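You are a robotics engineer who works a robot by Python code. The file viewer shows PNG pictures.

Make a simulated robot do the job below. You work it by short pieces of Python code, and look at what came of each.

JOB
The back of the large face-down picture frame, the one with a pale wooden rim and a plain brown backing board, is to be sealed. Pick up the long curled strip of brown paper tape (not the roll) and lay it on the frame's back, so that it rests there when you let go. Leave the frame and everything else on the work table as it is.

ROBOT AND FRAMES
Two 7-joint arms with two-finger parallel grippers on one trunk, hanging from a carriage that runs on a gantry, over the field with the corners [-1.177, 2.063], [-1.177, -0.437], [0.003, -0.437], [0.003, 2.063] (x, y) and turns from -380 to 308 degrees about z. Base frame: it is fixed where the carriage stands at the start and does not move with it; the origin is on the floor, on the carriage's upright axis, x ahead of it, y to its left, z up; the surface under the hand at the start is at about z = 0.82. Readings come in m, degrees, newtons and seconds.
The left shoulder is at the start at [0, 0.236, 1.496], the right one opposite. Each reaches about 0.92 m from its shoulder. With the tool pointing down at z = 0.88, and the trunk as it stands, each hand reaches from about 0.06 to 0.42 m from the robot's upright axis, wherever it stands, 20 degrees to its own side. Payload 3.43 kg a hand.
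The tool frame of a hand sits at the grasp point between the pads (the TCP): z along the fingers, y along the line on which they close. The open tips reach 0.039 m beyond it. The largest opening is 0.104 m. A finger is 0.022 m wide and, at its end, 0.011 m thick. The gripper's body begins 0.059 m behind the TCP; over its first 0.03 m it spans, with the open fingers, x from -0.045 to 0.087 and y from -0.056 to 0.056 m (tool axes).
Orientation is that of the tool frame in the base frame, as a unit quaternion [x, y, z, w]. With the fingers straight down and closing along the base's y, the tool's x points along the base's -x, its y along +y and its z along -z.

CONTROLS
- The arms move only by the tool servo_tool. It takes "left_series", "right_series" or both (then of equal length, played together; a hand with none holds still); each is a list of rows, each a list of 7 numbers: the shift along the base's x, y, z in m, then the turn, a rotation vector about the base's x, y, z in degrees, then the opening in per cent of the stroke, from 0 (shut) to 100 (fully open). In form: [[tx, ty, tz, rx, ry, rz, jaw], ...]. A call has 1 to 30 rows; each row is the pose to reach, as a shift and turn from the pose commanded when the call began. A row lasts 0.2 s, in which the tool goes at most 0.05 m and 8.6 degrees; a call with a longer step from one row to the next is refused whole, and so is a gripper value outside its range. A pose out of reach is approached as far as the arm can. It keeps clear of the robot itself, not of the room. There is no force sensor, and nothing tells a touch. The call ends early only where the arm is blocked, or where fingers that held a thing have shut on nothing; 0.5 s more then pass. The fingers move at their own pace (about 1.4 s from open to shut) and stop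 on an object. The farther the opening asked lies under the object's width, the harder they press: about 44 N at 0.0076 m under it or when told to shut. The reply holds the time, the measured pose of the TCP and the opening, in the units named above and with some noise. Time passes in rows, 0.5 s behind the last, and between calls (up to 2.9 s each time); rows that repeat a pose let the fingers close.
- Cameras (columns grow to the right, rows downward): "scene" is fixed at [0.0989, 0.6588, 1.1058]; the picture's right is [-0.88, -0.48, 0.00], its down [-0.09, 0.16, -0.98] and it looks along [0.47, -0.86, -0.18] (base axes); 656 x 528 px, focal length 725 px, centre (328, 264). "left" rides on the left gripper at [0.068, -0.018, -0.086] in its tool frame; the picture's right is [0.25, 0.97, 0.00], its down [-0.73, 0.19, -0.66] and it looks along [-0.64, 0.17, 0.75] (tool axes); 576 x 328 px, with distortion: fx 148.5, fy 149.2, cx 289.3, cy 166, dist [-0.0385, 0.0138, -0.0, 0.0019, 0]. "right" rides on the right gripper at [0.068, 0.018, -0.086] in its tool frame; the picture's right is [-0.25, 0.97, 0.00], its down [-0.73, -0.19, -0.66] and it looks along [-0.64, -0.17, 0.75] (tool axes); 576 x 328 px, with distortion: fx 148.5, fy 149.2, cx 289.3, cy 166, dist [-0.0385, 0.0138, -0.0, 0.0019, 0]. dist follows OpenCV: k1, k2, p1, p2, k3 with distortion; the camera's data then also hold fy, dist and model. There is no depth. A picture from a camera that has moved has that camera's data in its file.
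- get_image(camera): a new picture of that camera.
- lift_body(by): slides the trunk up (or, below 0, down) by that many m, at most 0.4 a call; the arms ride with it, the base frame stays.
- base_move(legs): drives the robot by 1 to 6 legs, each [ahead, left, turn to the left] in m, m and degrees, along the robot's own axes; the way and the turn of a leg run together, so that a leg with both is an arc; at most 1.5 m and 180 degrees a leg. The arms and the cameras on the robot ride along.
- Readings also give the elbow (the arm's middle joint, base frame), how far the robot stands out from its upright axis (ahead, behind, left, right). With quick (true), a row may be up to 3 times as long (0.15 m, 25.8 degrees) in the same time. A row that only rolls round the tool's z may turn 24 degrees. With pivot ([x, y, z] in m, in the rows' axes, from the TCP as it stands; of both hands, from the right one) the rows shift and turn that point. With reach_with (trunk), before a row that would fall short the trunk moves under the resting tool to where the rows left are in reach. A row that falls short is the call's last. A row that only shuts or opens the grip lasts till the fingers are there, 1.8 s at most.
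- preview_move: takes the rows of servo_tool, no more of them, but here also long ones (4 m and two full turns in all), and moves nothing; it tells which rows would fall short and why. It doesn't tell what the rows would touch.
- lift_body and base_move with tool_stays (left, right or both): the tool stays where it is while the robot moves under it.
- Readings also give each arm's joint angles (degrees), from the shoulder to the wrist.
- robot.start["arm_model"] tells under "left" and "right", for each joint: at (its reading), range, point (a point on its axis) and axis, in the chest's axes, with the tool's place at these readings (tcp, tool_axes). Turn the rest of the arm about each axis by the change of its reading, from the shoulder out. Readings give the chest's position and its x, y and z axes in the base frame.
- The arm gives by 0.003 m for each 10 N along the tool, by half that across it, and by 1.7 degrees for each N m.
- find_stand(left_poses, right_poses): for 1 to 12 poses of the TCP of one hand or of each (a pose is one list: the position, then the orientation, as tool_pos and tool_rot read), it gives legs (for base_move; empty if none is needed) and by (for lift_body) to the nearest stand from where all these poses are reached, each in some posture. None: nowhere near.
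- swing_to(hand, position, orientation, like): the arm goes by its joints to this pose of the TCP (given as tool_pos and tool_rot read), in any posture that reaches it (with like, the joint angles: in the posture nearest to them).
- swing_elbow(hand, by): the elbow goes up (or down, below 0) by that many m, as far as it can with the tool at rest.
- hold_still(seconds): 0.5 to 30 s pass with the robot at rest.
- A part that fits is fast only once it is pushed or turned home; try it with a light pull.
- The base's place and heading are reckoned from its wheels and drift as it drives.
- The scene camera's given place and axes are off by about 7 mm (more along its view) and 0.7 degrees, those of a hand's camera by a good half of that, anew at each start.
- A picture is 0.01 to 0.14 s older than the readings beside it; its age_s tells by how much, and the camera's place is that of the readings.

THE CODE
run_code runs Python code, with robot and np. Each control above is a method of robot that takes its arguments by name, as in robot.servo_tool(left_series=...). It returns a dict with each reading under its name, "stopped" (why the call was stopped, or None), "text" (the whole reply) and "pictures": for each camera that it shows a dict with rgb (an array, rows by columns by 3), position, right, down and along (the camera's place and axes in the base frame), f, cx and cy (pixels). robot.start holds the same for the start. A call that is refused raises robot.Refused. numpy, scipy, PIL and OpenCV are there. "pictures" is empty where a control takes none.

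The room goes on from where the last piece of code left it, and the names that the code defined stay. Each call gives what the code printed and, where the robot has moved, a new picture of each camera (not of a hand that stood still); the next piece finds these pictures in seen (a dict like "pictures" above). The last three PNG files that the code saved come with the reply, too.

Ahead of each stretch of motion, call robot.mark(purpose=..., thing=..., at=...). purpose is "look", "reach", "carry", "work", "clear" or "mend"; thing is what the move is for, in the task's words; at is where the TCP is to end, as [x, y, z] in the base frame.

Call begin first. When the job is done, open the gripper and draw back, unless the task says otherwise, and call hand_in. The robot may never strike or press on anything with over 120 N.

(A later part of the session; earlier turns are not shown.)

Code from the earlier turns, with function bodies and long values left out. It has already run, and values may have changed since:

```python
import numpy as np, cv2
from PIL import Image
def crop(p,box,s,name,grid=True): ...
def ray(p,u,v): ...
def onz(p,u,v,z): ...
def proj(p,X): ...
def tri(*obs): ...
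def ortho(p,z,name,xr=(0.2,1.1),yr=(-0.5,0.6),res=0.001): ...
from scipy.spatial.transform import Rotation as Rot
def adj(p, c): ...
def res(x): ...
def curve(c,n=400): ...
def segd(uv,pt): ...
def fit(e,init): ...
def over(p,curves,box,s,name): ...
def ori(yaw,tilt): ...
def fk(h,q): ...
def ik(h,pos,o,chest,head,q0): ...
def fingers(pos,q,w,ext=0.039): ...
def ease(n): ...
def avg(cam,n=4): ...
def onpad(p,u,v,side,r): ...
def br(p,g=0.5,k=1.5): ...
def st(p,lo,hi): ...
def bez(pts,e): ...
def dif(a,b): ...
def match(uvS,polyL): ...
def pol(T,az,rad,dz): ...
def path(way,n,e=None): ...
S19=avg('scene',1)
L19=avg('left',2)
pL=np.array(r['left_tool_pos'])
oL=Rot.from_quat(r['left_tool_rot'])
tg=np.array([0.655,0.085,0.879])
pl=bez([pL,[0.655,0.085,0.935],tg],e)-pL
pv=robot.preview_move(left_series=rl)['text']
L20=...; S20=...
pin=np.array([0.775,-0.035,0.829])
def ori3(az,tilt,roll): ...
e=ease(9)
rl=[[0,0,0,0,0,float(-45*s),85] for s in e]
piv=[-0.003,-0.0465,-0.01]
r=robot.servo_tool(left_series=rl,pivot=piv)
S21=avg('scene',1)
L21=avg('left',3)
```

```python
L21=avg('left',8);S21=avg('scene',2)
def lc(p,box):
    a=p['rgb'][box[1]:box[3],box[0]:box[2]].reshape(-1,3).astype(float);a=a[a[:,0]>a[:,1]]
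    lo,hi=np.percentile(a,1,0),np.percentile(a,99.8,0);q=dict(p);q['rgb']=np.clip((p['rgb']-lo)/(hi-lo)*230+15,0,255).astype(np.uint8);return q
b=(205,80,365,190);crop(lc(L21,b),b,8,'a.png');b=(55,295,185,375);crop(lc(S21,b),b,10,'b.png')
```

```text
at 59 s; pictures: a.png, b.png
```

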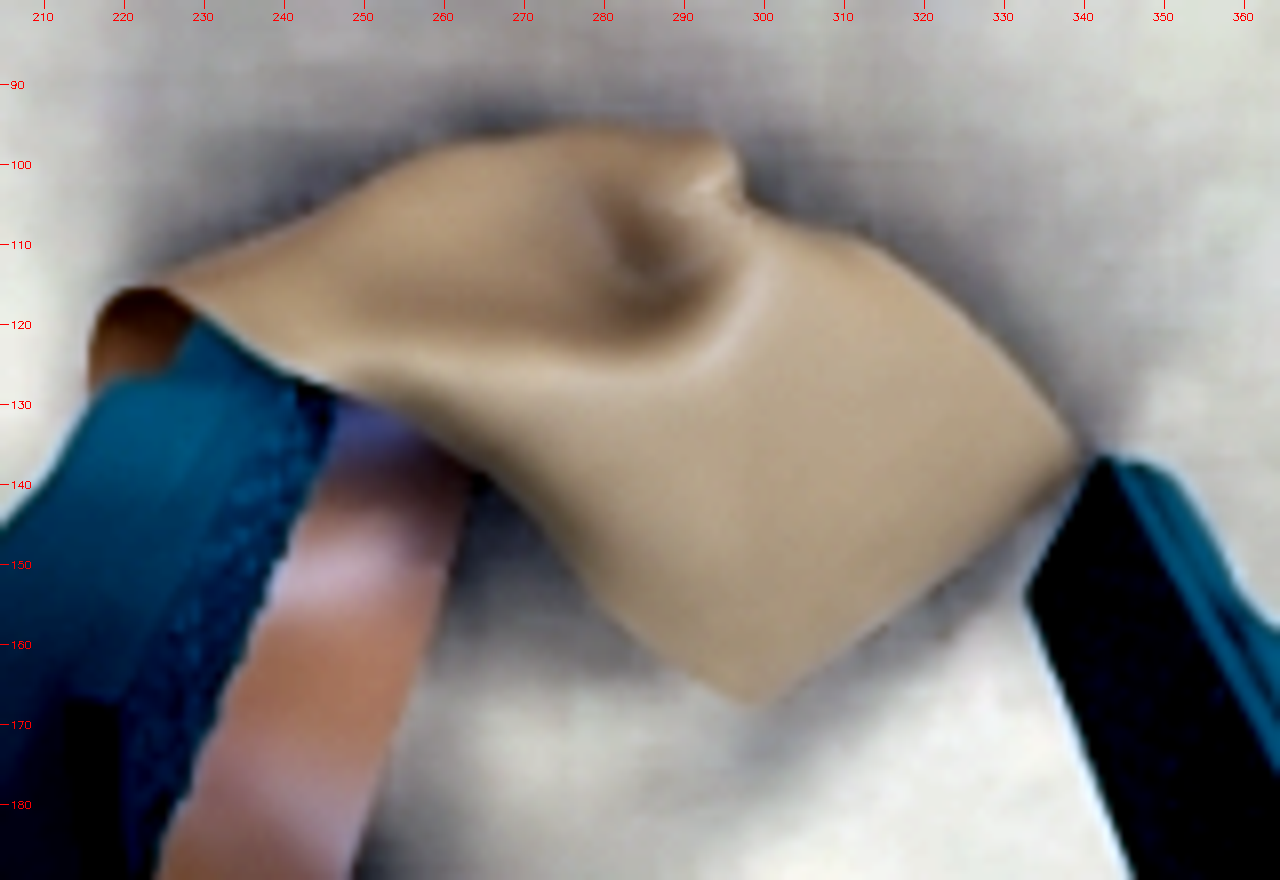

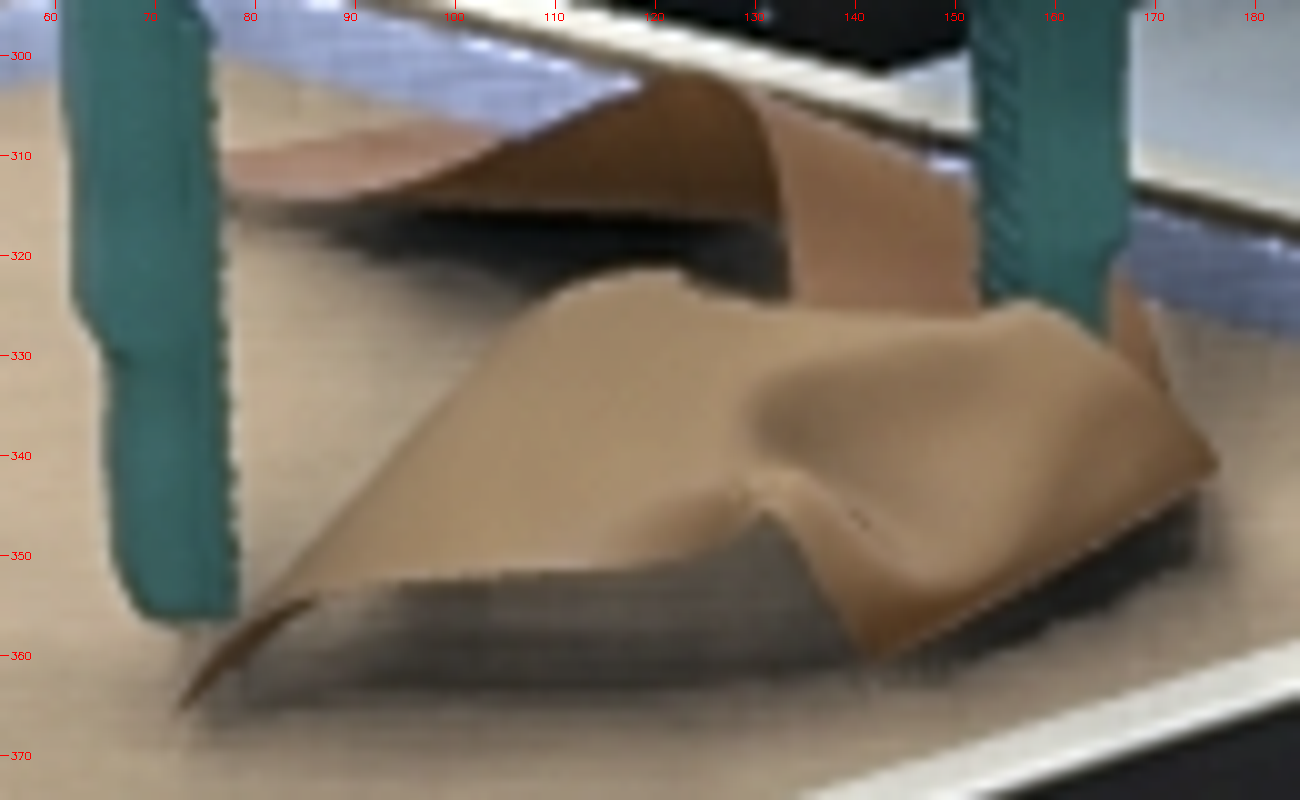

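```python
pL=np.array(r['left_tool_pos']);oL=Rot.from_quat(r['left_tool_rot'])
tool=lambda X:oL.inv().apply(X-pL).round(4)
def match(Lc,Sc,uvS,polyL):
    polyL=np.array(polyL,float);best=None
    for a,b in zip(polyL[:-1],polyL[1:]):
        for t in np.linspace(0,1,25):
            X,e=tri((Lc,*(a+t*(b-a))),(Sc,*uvS));n=np.linalg.norm(e)
            if best is None or n<best[1]:best=(X,round(n,1))
    return best
for n,a,b in[('tip',(342,136.5),(78.3,356.3)),('Pcorner',(340.5,136.5),(72.7,365.7)),('kink',(297,100),(131,345.5)),('bond',(241,125.5),(157.5,324.7)),('Mridge',(298,167.5),(109,324.5))]:
    X,e=tri((L21,*a),(S21,*b));print(n,X,e,tool(X))
PL=[(340.5,136.5),(332,126),(322,116),(312,109),(302,107),(297,103)]
for uv in[(78,360),(85,354.7),(100,352.3),(120,351)]:
    X,n=match(L21,S21,uv,PL);print(uv,X,n,tool(X))
print(onz(S21,72.7,365.7,.828),tool(onz(S21,72.7,365.7,.828)),onz(L21,340.5,136.5,.828))
print('frame corner',onz(L21,66,41,.828).round(3),onz(L21,49,37,.844).round(3))
```

```text
tip [0.7016 0.1099 0.843 ] [array([-0.6, -0.6]), array([-0.7, -0.4])] [0.0115 0.0426 0.035 ]
Pcorner [0.7096 0.1109 0.8309] [array([-0.4, -0.4]), array([-0.5, -0.3])] [0.0054 0.0478 0.0471]
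kink [0.6525 0.0802 0.8552] [array([-1.6, -1.1]), array([-1.3, -0.2])] [ 0.0357 -0.0093  0.0225]
bond [0.6511 0.0384 0.8688] [array([-2.9, -1.2]), array([-1.8,  0.2])] [ 0.0136 -0.0448  0.0088]
Mridge [0.7    0.0651 0.8696] [array([-1.8, -1.8]), array([-1.7, -0.9])] [-0.0122  0.0046  0.0082]
(78, 360) [0.7026 0.1087 0.8378] 0.0 [0.01   0.0422 0.0402]
(85, 354.7) [0.6944 0.1058 0.8445] 0.2 [0.0152 0.0352 0.0334]
(100, 352.3) [0.6791 0.0986 0.8479] 0.2 [0.0239 0.0207 0.03  ]
(120, 351) [0.6631 0.0845 0.8481] 0.0 [0.0293 0.0001 0.0297]
[0.71500605 0.10542999 0.828     ] [-0.0021  0.0463  0.05  ] [0.71213202 0.11181211 0.828     ]
frame corner [ 0.571 -0.062  0.828] [ 0.573 -0.051  0.844]
at 59 s; pictures: none, as the robot has not moved
```

```python
ext=lambda w:0.0232+0.0808-np.sqrt(0.0808**2-(w/2-0.004)**2)
yawL=-2*np.degrees(np.arctan2(0.291,0.957));O0=ori(yawL,0);ax=-O0.apply([1,0,0])
Bt=lambda w:np.array([0,-w/2,ext(w)-0.025])
Bw=pL+O0.apply(Bt(0.0881));print(Bw)
cur=dict(p=pL.copy(),o=O0)
def pose_b(th,w,dz=0):
    o=Rot.from_rotvec(ax*np.radians(th))*O0
    return Bw+[0,0,dz]-o.apply(Bt(w)),o
def row(p,o,w): return [*map(float,p-cur['p']),*map(float,np.degrees((o*cur['o'].inv()).as_rotvec())),float(w/0.1038*100)]
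ths=[2,6,11,15,17,18,18,18]
wj=[.0882,.0882,.084,.078,.072,.066,.066,.066]
wa=[.0882,.0882,.0882,.084,.078,.072,.067,.066]
ps=[pose_b(t,w) for t,w in zip(ths,wa)]
rl=[row(*p,w) for p,w in zip(ps,wj)];print(np.round(rl,3))
pv=robot.preview_move(left_series=rl)['text'];print(pv)
if pv.startswith('every'):
    robot.mark(purpose='mend',thing='tape strip clinging to a finger',at=ps[-1][0].tolist())
    r=robot.servo_tool(left_series=rl);print(r['stopped'],r['left_tool_pos'],ps[-1][0].round(4),r['left_tool_rot'],r['left_grip_width'],r['left_joint angles'])
    cur=dict(p=ps[-1][0],o=ps[-1][1])
    S22=avg('scene',1);L22=avg('left',3)
    crop(S22,(40,270,220,390),6,'a.png');b=(195,70,365,200);crop(lc(L22,b),b,7,'b.png')
```

```text
[0.66277829 0.03140644 0.86897576]
[[-0.0000e+00 -0.0000e+00  2.0000e-03  1.6610e+00 -1.1130e+00  0.0000e+00
   8.4971e+01]
 [-1.0000e-03 -1.0000e-03  5.0000e-03  4.9840e+00 -3.3400e+00  0.0000e+00
   8.4971e+01]
 [-1.0000e-03 -2.0000e-03  8.0000e-03  9.1380e+00 -6.1230e+00  0.0000e+00
   8.0925e+01]
 [-3.0000e-03 -5.0000e-03  9.0000e-03  1.2461e+01 -8.3500e+00 -0.0000e+00
   7.5145e+01]
 [-5.0000e-03 -7.0000e-03  8.0000e-03  1.4122e+01 -9.4640e+00  0.0000e+00
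   6.9364e+01]
 [-6.0000e-03 -9.0000e-03  7.0000e-03  1.4953e+01 -1.0020e+01  0.0000e+00
   6.3584e+01]
 [-7.0000e-03 -1.1000e-02  5.0000e-03  1.4953e+01 -1.0020e+01  0.0000e+00
   6.3584e+01]
 [-8.0000e-03 -1.1000e-02  5.0000e-03  1.4953e+01 -1.0020e+01  0.0000e+00
   6.3584e+01]]
every row is in reach
None [0.6803, 0.0568, 0.8832] [0.6796 0.0566 0.8826] [0.287, 0.944, 0.153, 0.047] 0.0657 [32.7, 4.4, 22.0, 54.5, 134.9, 90.9, 140.6]
at 60 s; pictures: scene, left, a.png, b.png
```

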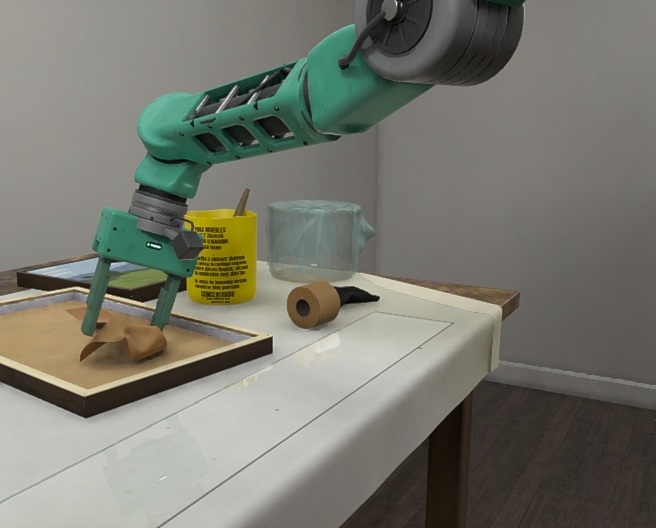

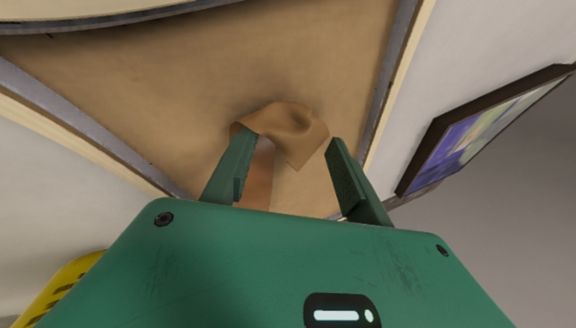

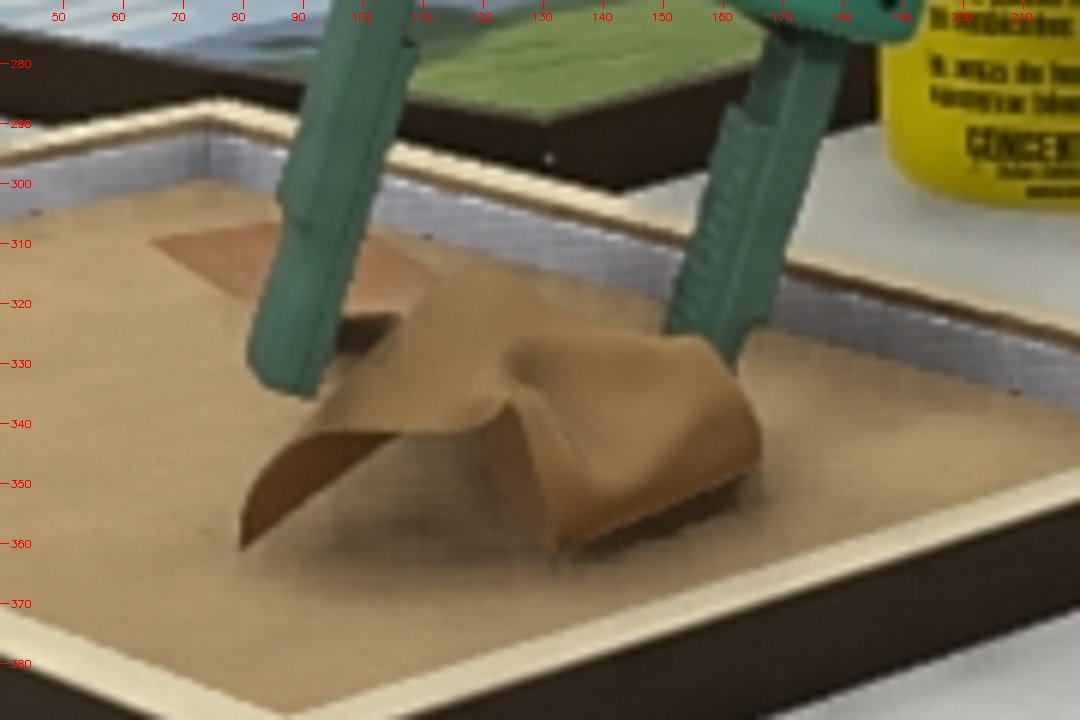

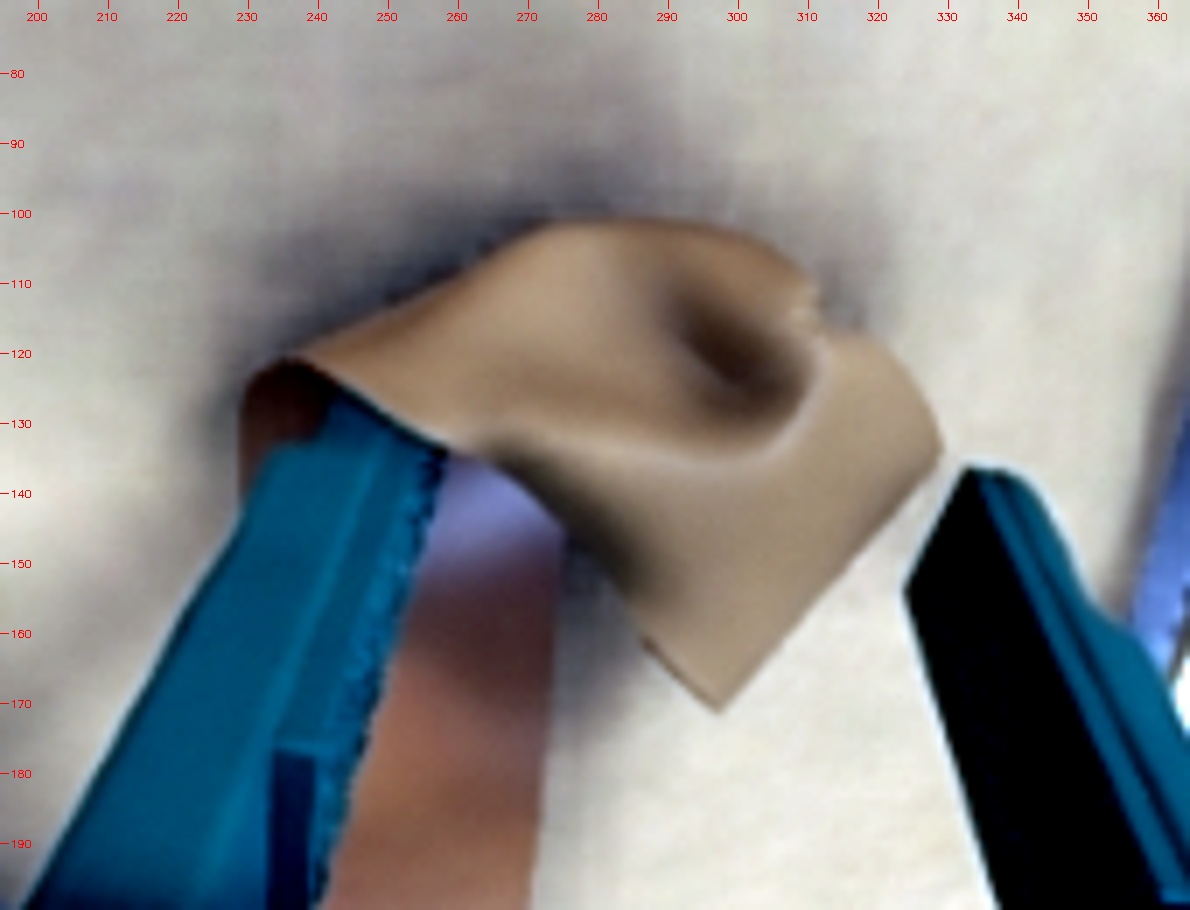

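```python
pL=np.array(r['left_tool_pos']);oL=Rot.from_quat(r['left_tool_rot'])
lev=lambda X:np.r_[O0.inv().apply(X-Bw)[:2],X[2]].round(4)
for n,a,b in[('tip',(332.7,136.7),(92.7,335.5)),('kink',(311.5,112),(124,336.5)),('Mridge',(297,171),(113,315))]:
    X,e=tri((L22,*a),(S22,*b));print(n,e,tool(X),lev(X))
PL=[(312,116),(317,117),(323,121),(327.5,128),(329.3,134),(327,137)]
for uv in[(115,342),(105,342),(97,341.7),(90,342.5),(85,347)]:
    X,n=match(L22,S22,uv,PL);print(uv,n,tool(X),lev(X))
for z in(.83,.835,.84):
    X=onz(S22,79.7,361.3,z);print('corner',lev(X),proj(L22,X).round(1))
for th,w in[(18,.066),(18,.058),(9,.058),(0,.058),(-7,.058)]:
    p,o=pose_b(th,w);print(th,w,lev(p+o.apply([0,w/2,ext(w)])))
```

```text
tip [array([-0.8, -0.9]), array([-0.7, -0.7])] [0.0126 0.0321 0.0293] [0.0122 0.0705 0.8655]
kink [array([-1.2, -1. ]), array([-0.9, -0.6])] [0.0319 0.0038 0.0197] [0.0314 0.0407 0.8657]
Mridge [array([-0. , -0.1]), array([-0.1, -0.1])] [-0.0171  0.0078  0.0083] [-0.0175  0.0409  0.8778]
(115, 342) 0.2 [0.0251 0.0087 0.0296] [0.0246 0.0485 0.8579]
(105, 342) 0.0 [0.0228 0.0187 0.0322] [0.0224 0.0588 0.8585]
(97, 341.7) 0.1 [0.0176 0.0259 0.0348] [0.0171 0.0664 0.8583]
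(90, 342.5) 0.0 [0.0115 0.0315 0.0385] [0.011  0.0729 0.8566]
(85, 347) 0.0 [0.0082 0.0345 0.0453] [0.0078 0.078  0.8511]
corner [-0.0085  0.0818  0.83  ] [[316.8 134.7]]
corner [0.0068 0.0842 0.835 ] [[325.8 125.2]]
corner [0.0221 0.0866 0.84  ] [[336.3 114.1]]
18 0.066 [0.     0.0705 0.8656]
18 0.058 [0.     0.0629 0.8631]
9 0.058 [-0.      0.0612  0.8534]
0 0.058 [-0.     0.058  0.844]
-7 0.058 [-0.      0.0545  0.8371]
at 60 s; pictures: none, as the robot has not moved
```

```python
def pose_pin(th,w):
    p,o=pose_b(th,w);return (p+o.apply([0,w/2+0.007,ext(w)]))[2]
dzf=0.8275-pose_pin(-6,.061);print(dzf)
ths=[17,14,9,3,-2,-5,-6,-6];dzs=np.array([0,0,0,.1,.35,.65,.9,1])*dzf
wa=[.065,.062,.061,.061,.061,.061,.061,.061]
ps=[pose_b(t,w,z) for t,w,z in zip(ths,wa,dzs)]
rl=[row(*p,.061) for p in ps]
pv=robot.preview_move(left_series=rl)['text'];print(pv)
if pv.startswith('every'):
    robot.mark(purpose='mend',thing='tape strip clinging to a finger',at=ps[-1][0].tolist())
    r=robot.servo_tool(left_series=rl);print(r['stopped'],r['left_tool_pos'],ps[-1][0].round(4),r['left_tool_rot'],ps[-1][1].as_quat().round(3),r['left_grip_width'],r['left_joint angles'])
    cur=dict(p=ps[-1][0],o=ps[-1][1])
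    S23=avg('scene',1);L23=avg('left',3)
    crop(S23,(40,270,220,390),6,'a.png');b=(195,70,365,200);crop(lc(L23,b),b,7,'b.png')
```

```text
-0.009504778598595442
every row is in reach
None [0.6821, 0.0581, 0.8648] [0.6798 0.0568 0.8589] [0.291, 0.956, -0.046, -0.011] [ 0.291  0.955 -0.05  -0.015] 0.06 [42.2, 14.1, 18.1, 44.8, 156.6, 94.7, 125.0]
at 62 s; pictures: scene, left, a.png, b.png
```

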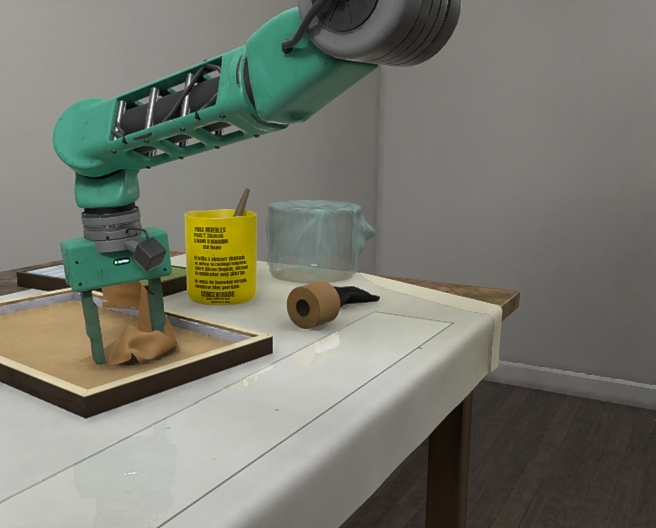

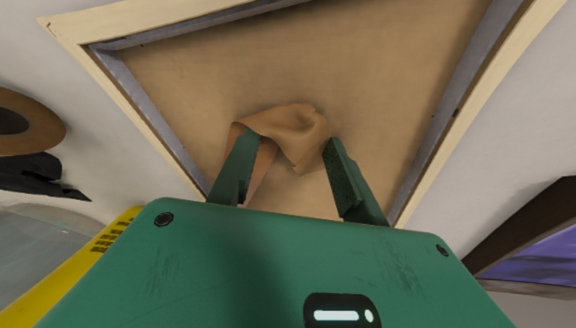

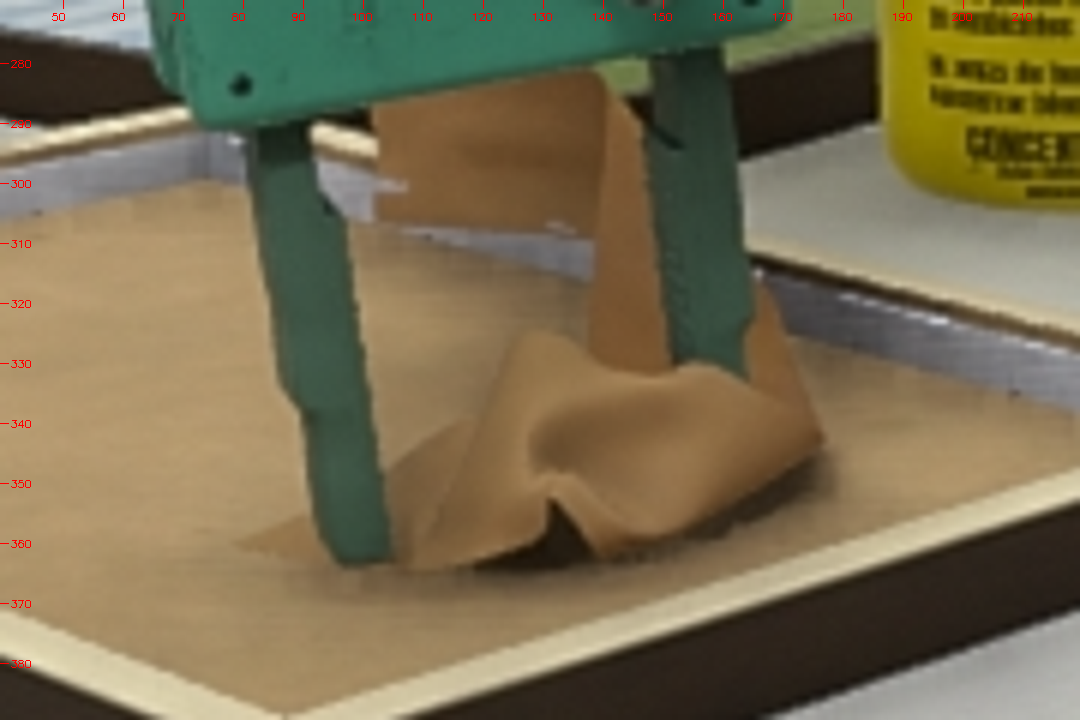

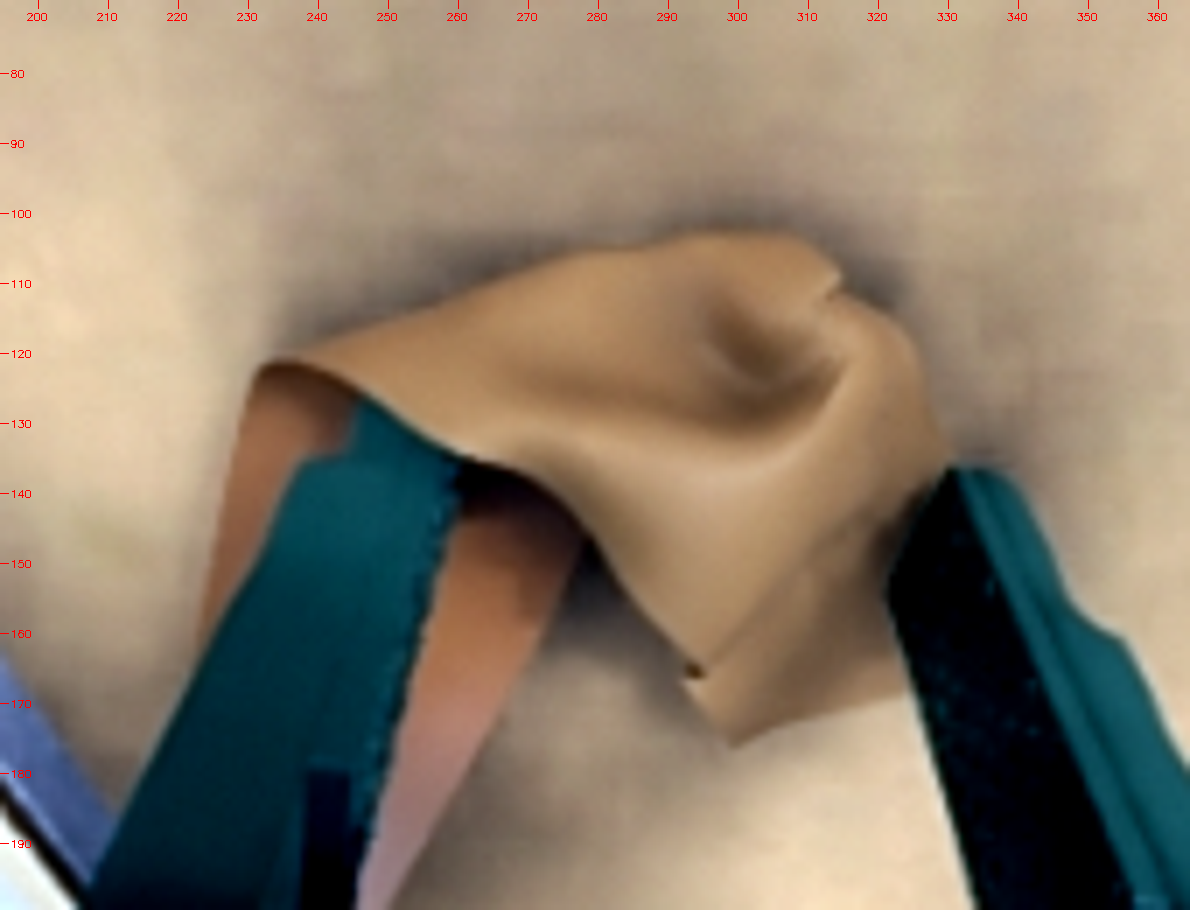

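```python
o=cur['o'];Pt=lambda w:np.array([0,w/2,ext(w)])
Pw=cur['p']+o.apply(Pt(.061))+[0.001,0.0005,0.0025]
wj=[.065,.069,.073,.077,.081,.085,.089,.093,.093]
wa=[.061]+wj[:-1]
ps=[(Pw-o.apply(Pt(w)),o) for w in wa]
rl=[row(*p,w) for p,w in zip(ps,wj)]
robot.mark(purpose='mend',thing='tape strip clinging to a finger',at=ps[-1][0].tolist())
r=robot.servo_tool(left_series=rl);print(r['stopped'],r['left_tool_pos'],ps[-1][0].round(4),r['left_tool_rot'],r['left_grip_width'],r['left_joint angles'])
cur=dict(p=ps[-1][0],o=o)
S24=avg('scene',1);L24=avg('left',3)
crop(S24,(40,270,220,390),6,'a.png');b=(175,70,365,200);crop(lc(L24,b),b,6,'b.png')
```

```text
None [0.6718, 0.0448, 0.8725] [0.6724 0.0448 0.8707] [0.293, 0.955, -0.049, -0.012] 0.0926 [40.7, 11.2, 19.9, 47.7, 155.9, 97.1, 125.3]
at 64 s; pictures: scene, left, a.png, b.png
```

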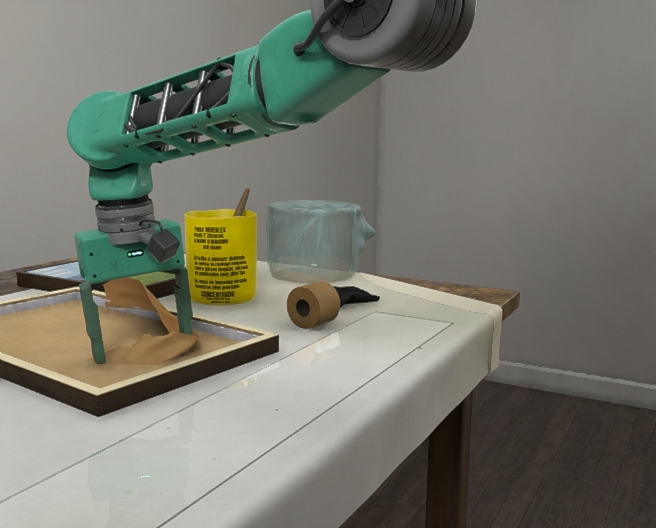

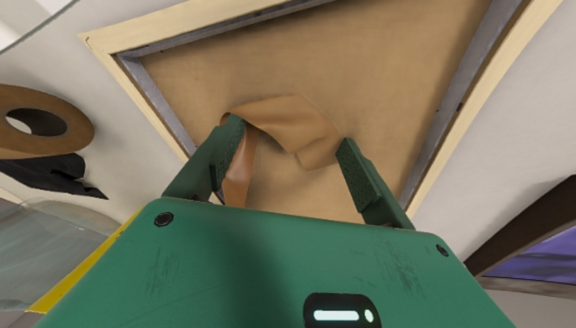

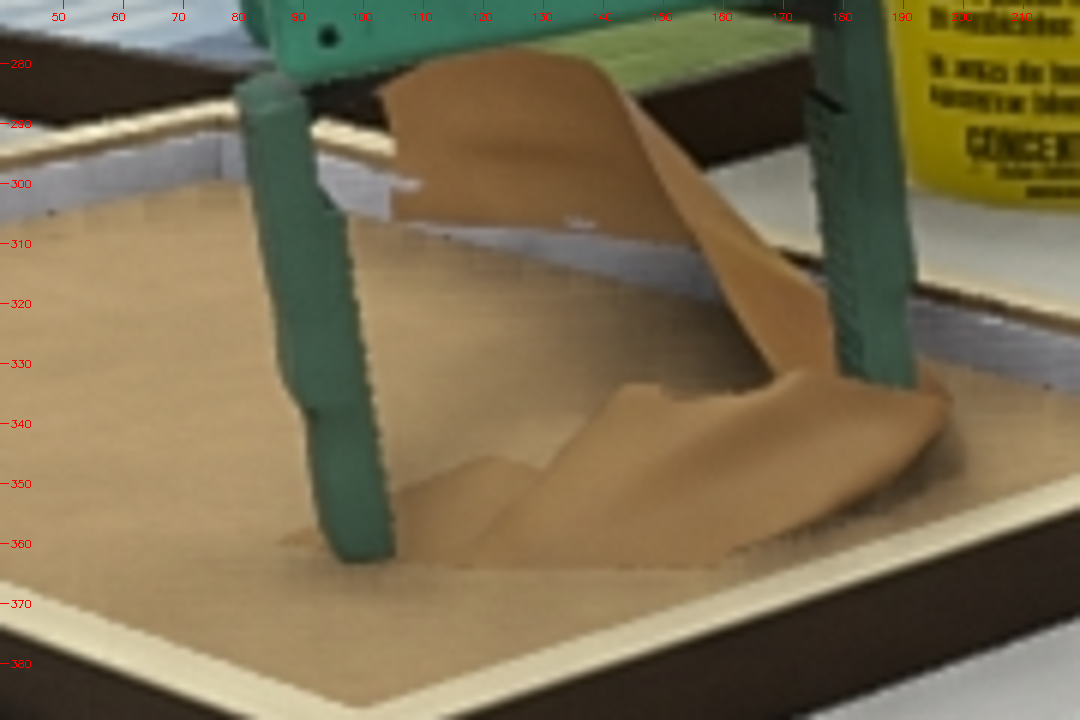

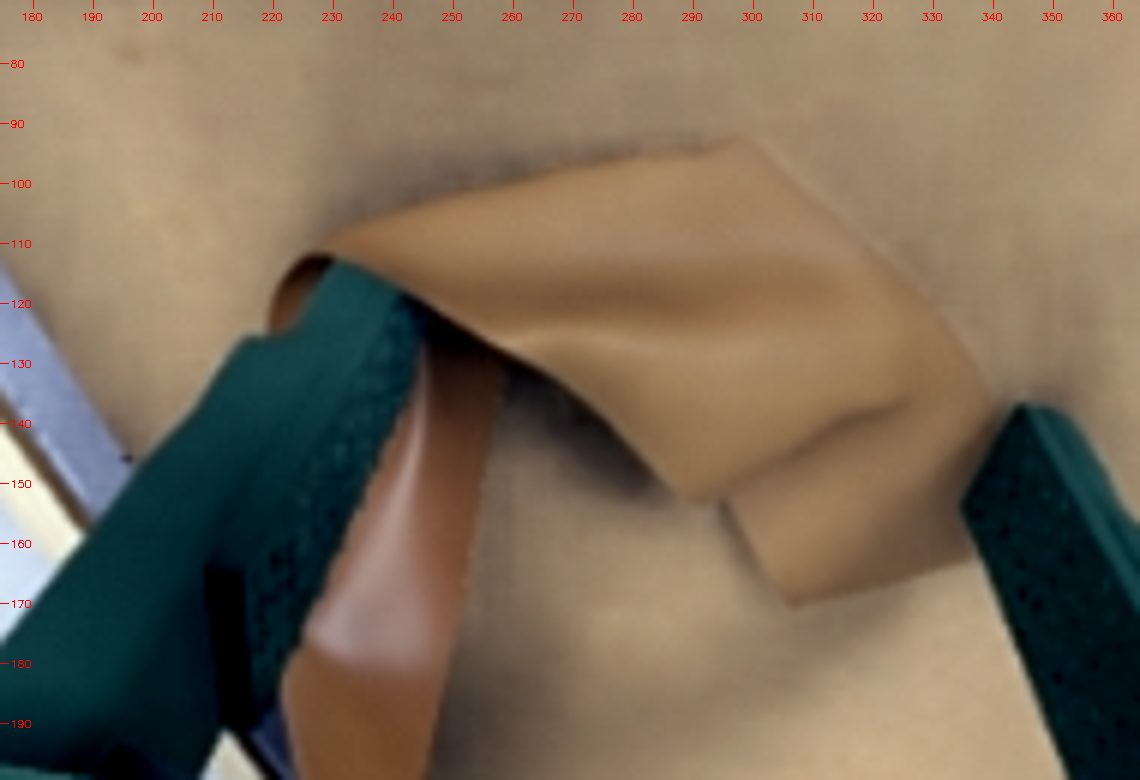

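```python
pL=np.array(r['left_tool_pos']);oL=Rot.from_quat(r['left_tool_rot'])
ML=[(228,111),(241,118),(257,127),(272,136),(288,152)]
for uv in[(165,335),(172,331),(180,332.5),(186,333.5),(192,334.5)]:
    X,n=match(L24,S24,uv,ML);print(uv,n,tool(X),X)
crop(S24,(0,240,300,440),4,'a.png')
Image.fromarray(dif(S23,S24)).resize((1312,1056)).save('b.png')
for n,a,b,z in[('F1b',(85.5,417.5),(99,416),.822),('F2b',(272,352.5),(278.5,351),.822),('F3t',(76,285.5),(78.5,285.8),.844)]:
    print(n,onz(S24,*a,z).round(4),(onz(S24,*b,z)-onz(S24,*a,z)).round(4))
```

```text
(165, 335) 0.2 [ 0.0037 -0.028   0.023 ] [0.6519 0.0218 0.8524]
(172, 331) 0.2 [ 0.0093 -0.0355  0.0182] [0.6434 0.0192 0.8579]
(180, 332.5) 0.2 [ 0.0103 -0.0445  0.0217] [0.6373 0.0121 0.8553]
(186, 333.5) 0.1 [ 0.011  -0.0512  0.0243] [0.6328 0.0067 0.8534]
(192, 334.5) 0.5 [ 0.0116 -0.0577  0.0271] [0.6286 0.0014 0.8513]
F1b [0.6037 0.1938 0.822 ] [-0.0083 -0.009   0.    ]
F2b [ 0.5584 -0.0661  0.822 ] [-0.0037 -0.0092  0.    ]
F3t [ 0.9674 -0.1376  0.844 ] [-0.0049 -0.0005  0.    ]
at 64 s; pictures: a.png, b.png
```

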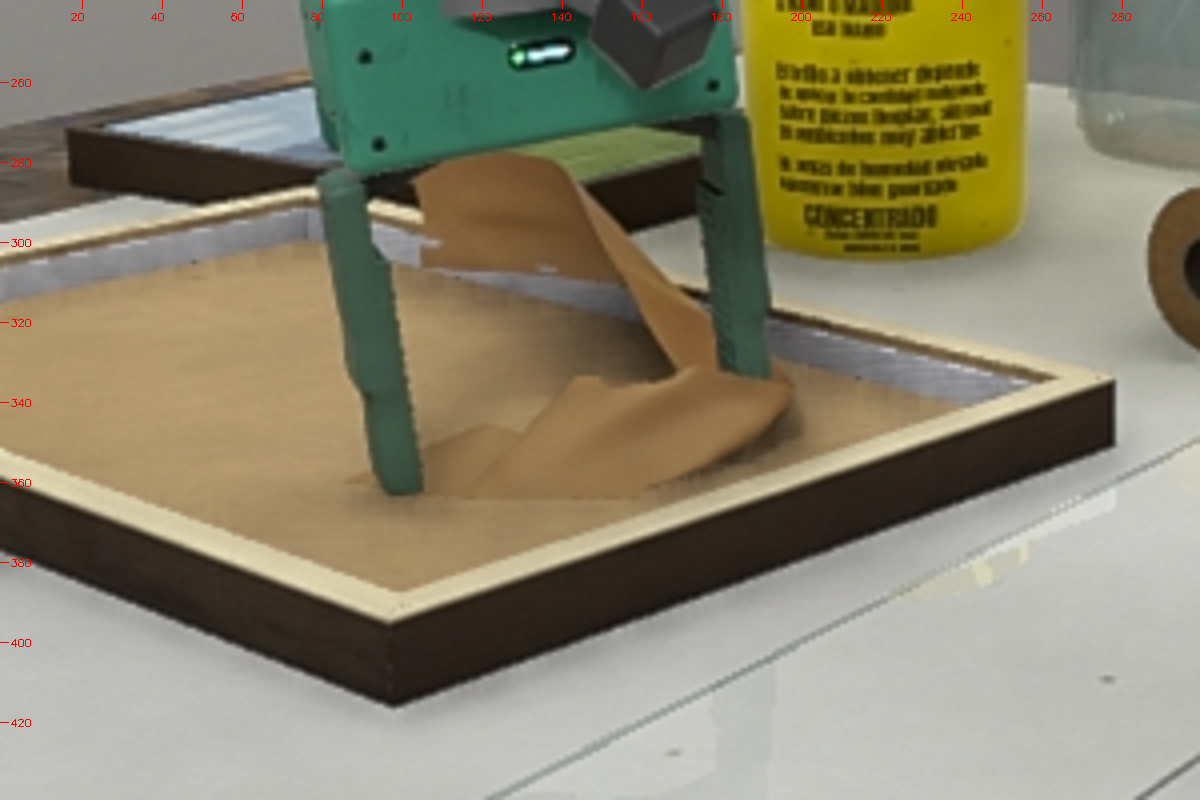

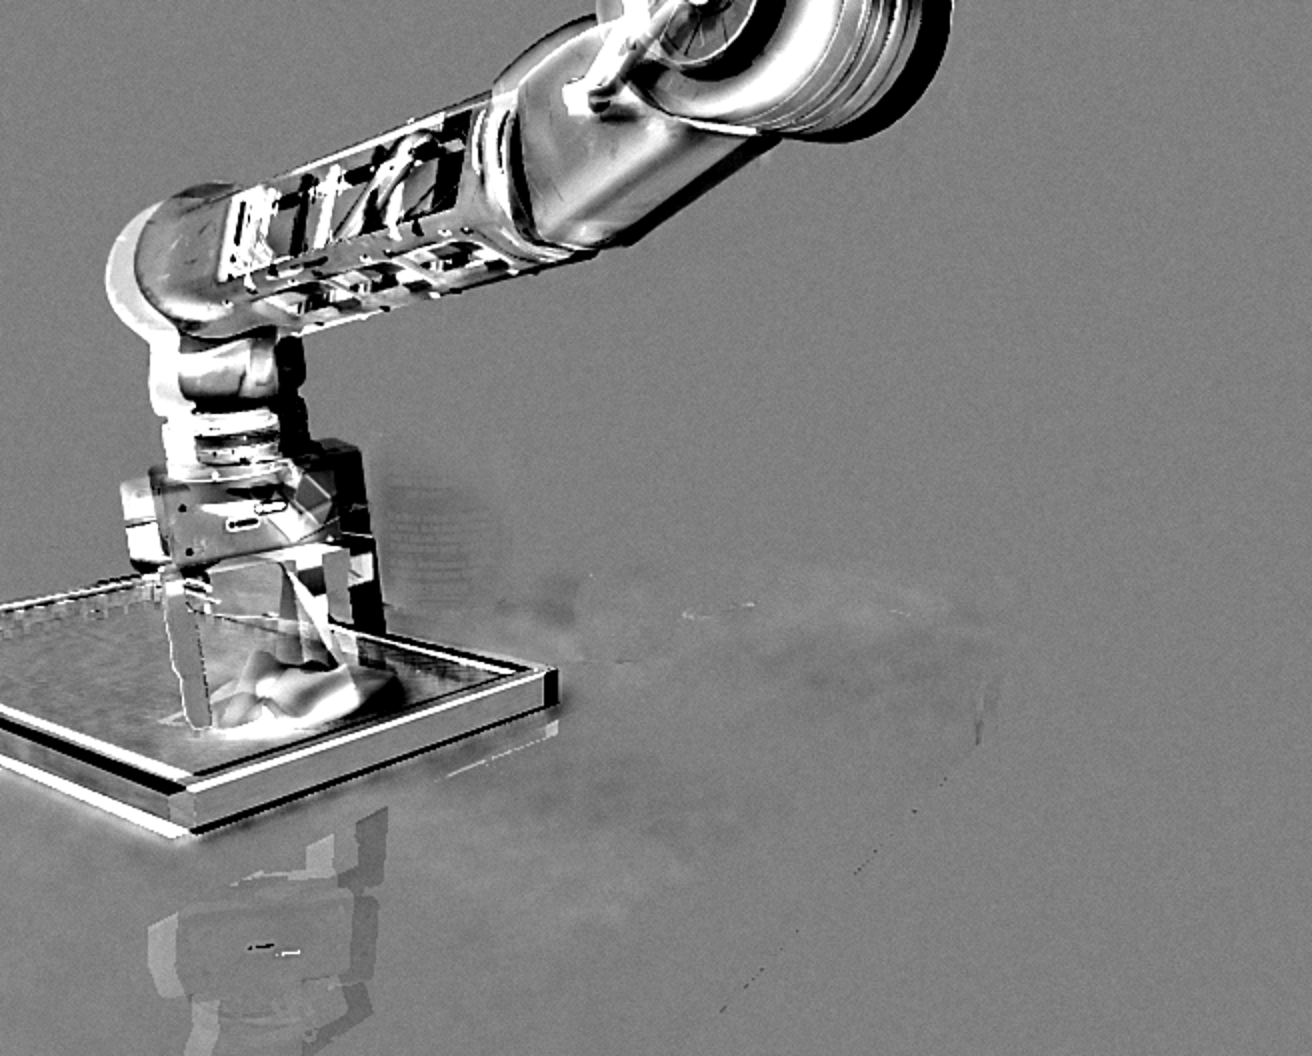

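```python
w=.093;Ct=np.array([0,w/2+0.007,ext(w)-0.004])
Cw=cur['p']+cur['o'].apply(Ct)
ps=[]
for s in ease(6):
    o=Rot.from_rotvec(ax*np.radians(-6-6*s))*O0
    ps.append((Cw+np.array([0.007*s,0.008*s,-0.001])-o.apply(Ct),o))
rl=[row(*p,w) for p in ps]
pv=robot.preview_move(left_series=rl)['text'];print(pv)
if pv.startswith('every'):
    robot.mark(purpose='mend',thing='large picture frame, eased back to its place',at=ps[-1][0].tolist())
    r=robot.servo_tool(left_series=rl);print(r['stopped'],r['left_tool_pos'],ps[-1][0].round(4),r['left_tool_rot'],r['left_grip_width'],r['left_joint angles'])
    cur=dict(p=ps[-1][0],o=ps[-1][1])
    S25=avg('scene',1);L25=avg('left',3)
    crop(S25,(0,240,300,440),4,'a.png');b=(175,70,365,200);crop(lc(L25,b),b,6,'b.png')
```

```text
every row is in reach
None [0.6818, 0.054, 0.8765] [0.6817 0.0562 0.8747] [0.291, 0.951, -0.101, -0.028] 0.0921 [44.2, 16.1, 18.3, 43.1, 160.1, 99.8, 119.8]
at 66 s; pictures: scene, left, a.png, b.png
```

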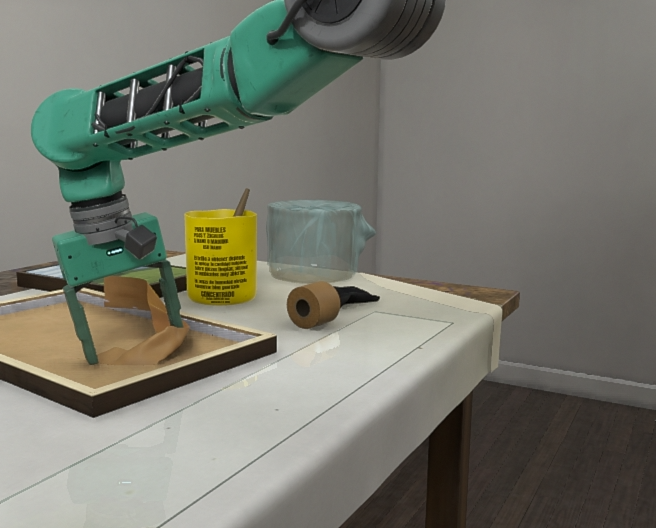

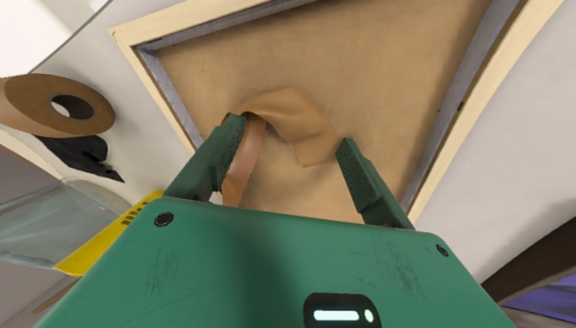

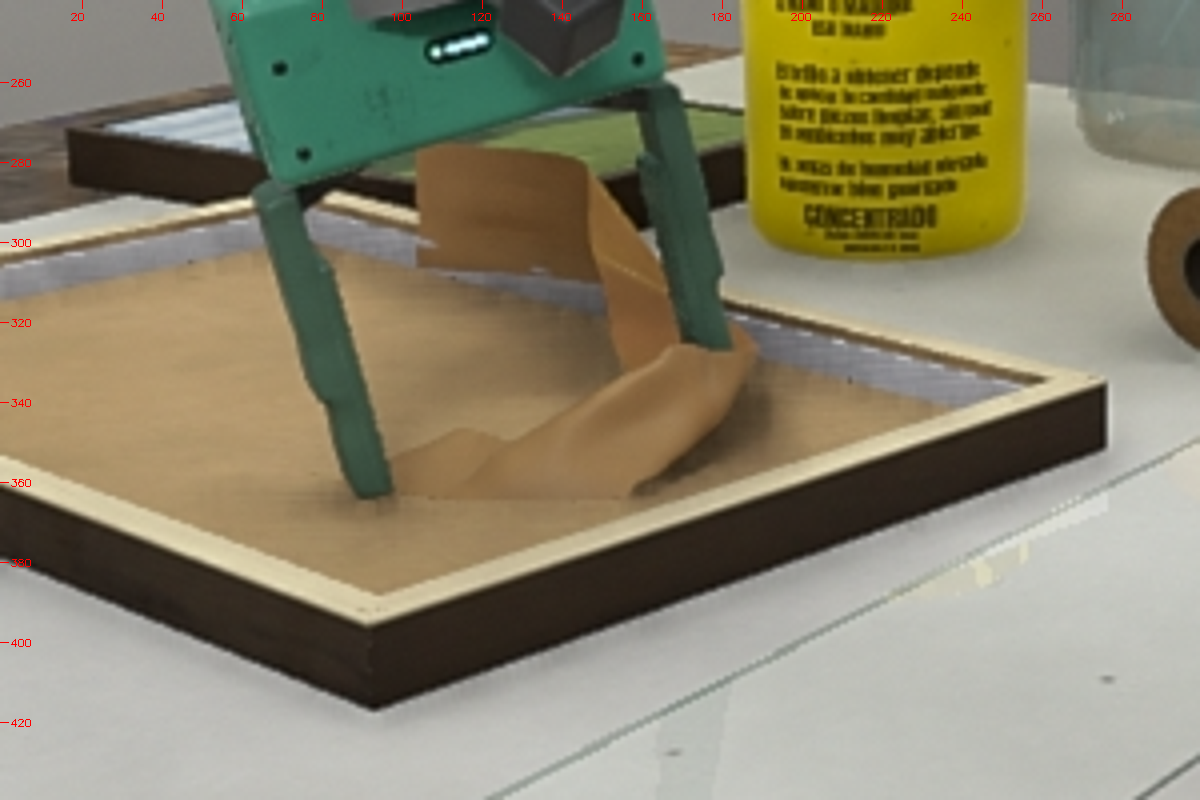

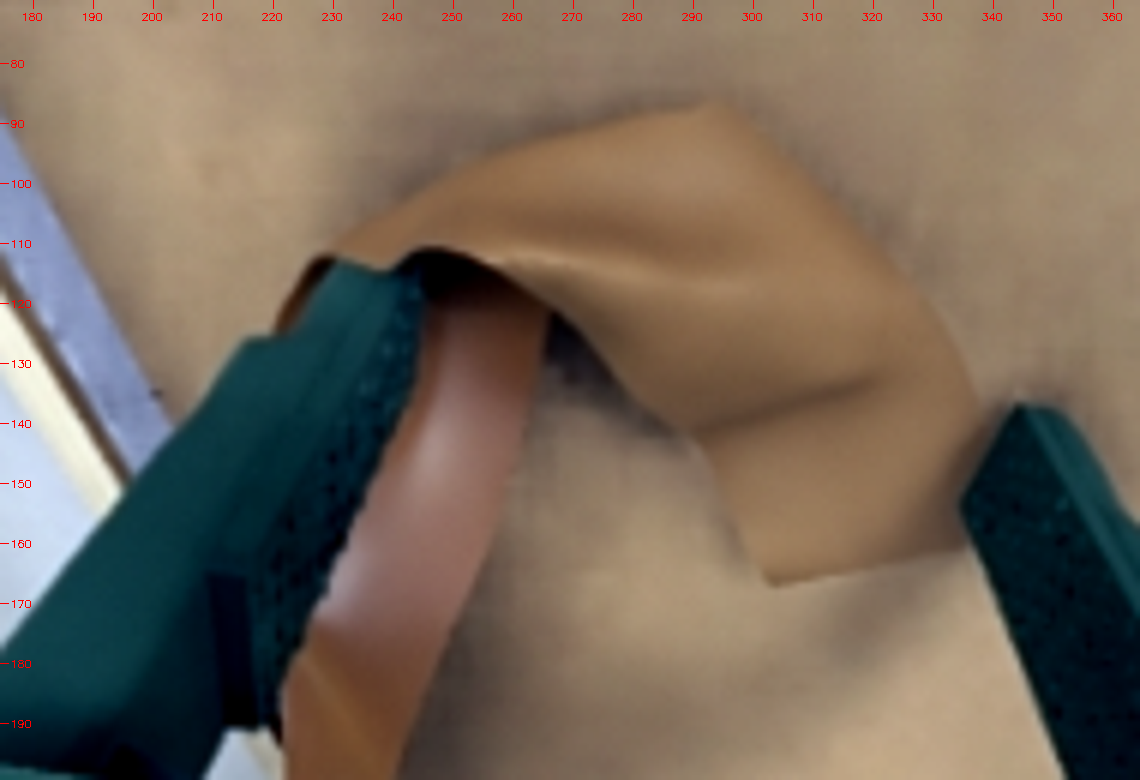

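```python
pL=np.array(r['left_tool_pos']);oL=Rot.from_quat(r['left_tool_rot'])
PT=[(266,121),(263,140),(258,160),(250,180),(242,200)]
for uv in[(155,330),(152,318),(150,305),(147.5,296),(146,282)]:
    X,n=match(L25,S25,uv,PT);print('tailP',uv,n,tool(X),X)
ML=[(222,124),(228,112),(238,114.5),(246,110.5),(257,113.5),(270,123),(280,135),(290,143),(297,155),(303,167)]
for uv in[(184,324),(179,327),(168,325.3),(155,333),(140,343),(127,349),(116,346.5)]:
    X,n=match(L25,S25,uv,ML);print('M',uv,n,tool(X),X)
PL=[(294,87),(310,103),(325,120),(338,137)]
for uv in[(157,363.5),(130,363.5),(105,363.5)]:
    X,n=match(L25,S25,uv,PL);print('P',uv,n,tool(X),X)
for sx in(1,-1):print('tip',(pL+oL.apply([.011*sx,-.046,.035])).round(4))
b=(80,265,200,375);crop(lc(S25,b),b,9,'a.png');crop(br(L25,.7,1.2),(140,70,300,230),7,'b.png')
```

```text
tailP (155, 330) 0.0 [ 0.0034 -0.0281  0.024 ] [0.6609 0.0289 0.8589]
tailP (152, 318) 0.0 [ 0.0076 -0.0274  0.0073] [0.6597 0.0348 0.875 ]
tailP (150, 305) 0.0 [ 0.0199 -0.0266 -0.0123] [0.6521 0.0458 0.894 ]
tailP (147.5, 296) 0.0 [ 0.0181 -0.0266 -0.023 ] [0.6548 0.0466 0.9044]
tailP (146, 282) 0.0 [ 0.0361 -0.0254 -0.0443] [0.6429 0.0614 0.9249]
M (184, 324) 0.0 [ 0.     -0.0639  0.0294] [ 0.6435 -0.0029  0.8611]
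M (179, 327) 0.1 [ 0.0121 -0.0546  0.0267] [0.6389 0.0118 0.8617]
M (168, 325.3) 0.1 [ 0.0208 -0.0406  0.0174] [0.6404 0.0297 0.8678]
M (155, 333) 0.1 [ 0.0126 -0.0254  0.0243] [0.6547 0.0362 0.858 ]
M (140, 343) 0.0 [-0.0058 -0.0093  0.0368] [0.6774 0.0368 0.8425]
M (127, 349) 0.0 [-0.0209  0.0048  0.0443] [0.6968 0.0384 0.8323]
M (116, 346.5) 0.1 [-0.0316  0.0149  0.0407] [0.7116 0.0413 0.8338]
P (157, 363.5) 2.7 [ 0.0372 -0.0129  0.051 ] [0.6382 0.0554 0.8291]
P (130, 363.5) 0.2 [0.0251 0.0123 0.0454] [0.6626 0.07   0.8294]
P (105, 363.5) 0.3 [0.0102 0.037  0.0412] [0.689  0.0824 0.8284]
tip [0.6436 0.0167 0.8518]
tip [0.6618 0.0044 0.8519]
at 66 s; pictures: a.png, b.png
```

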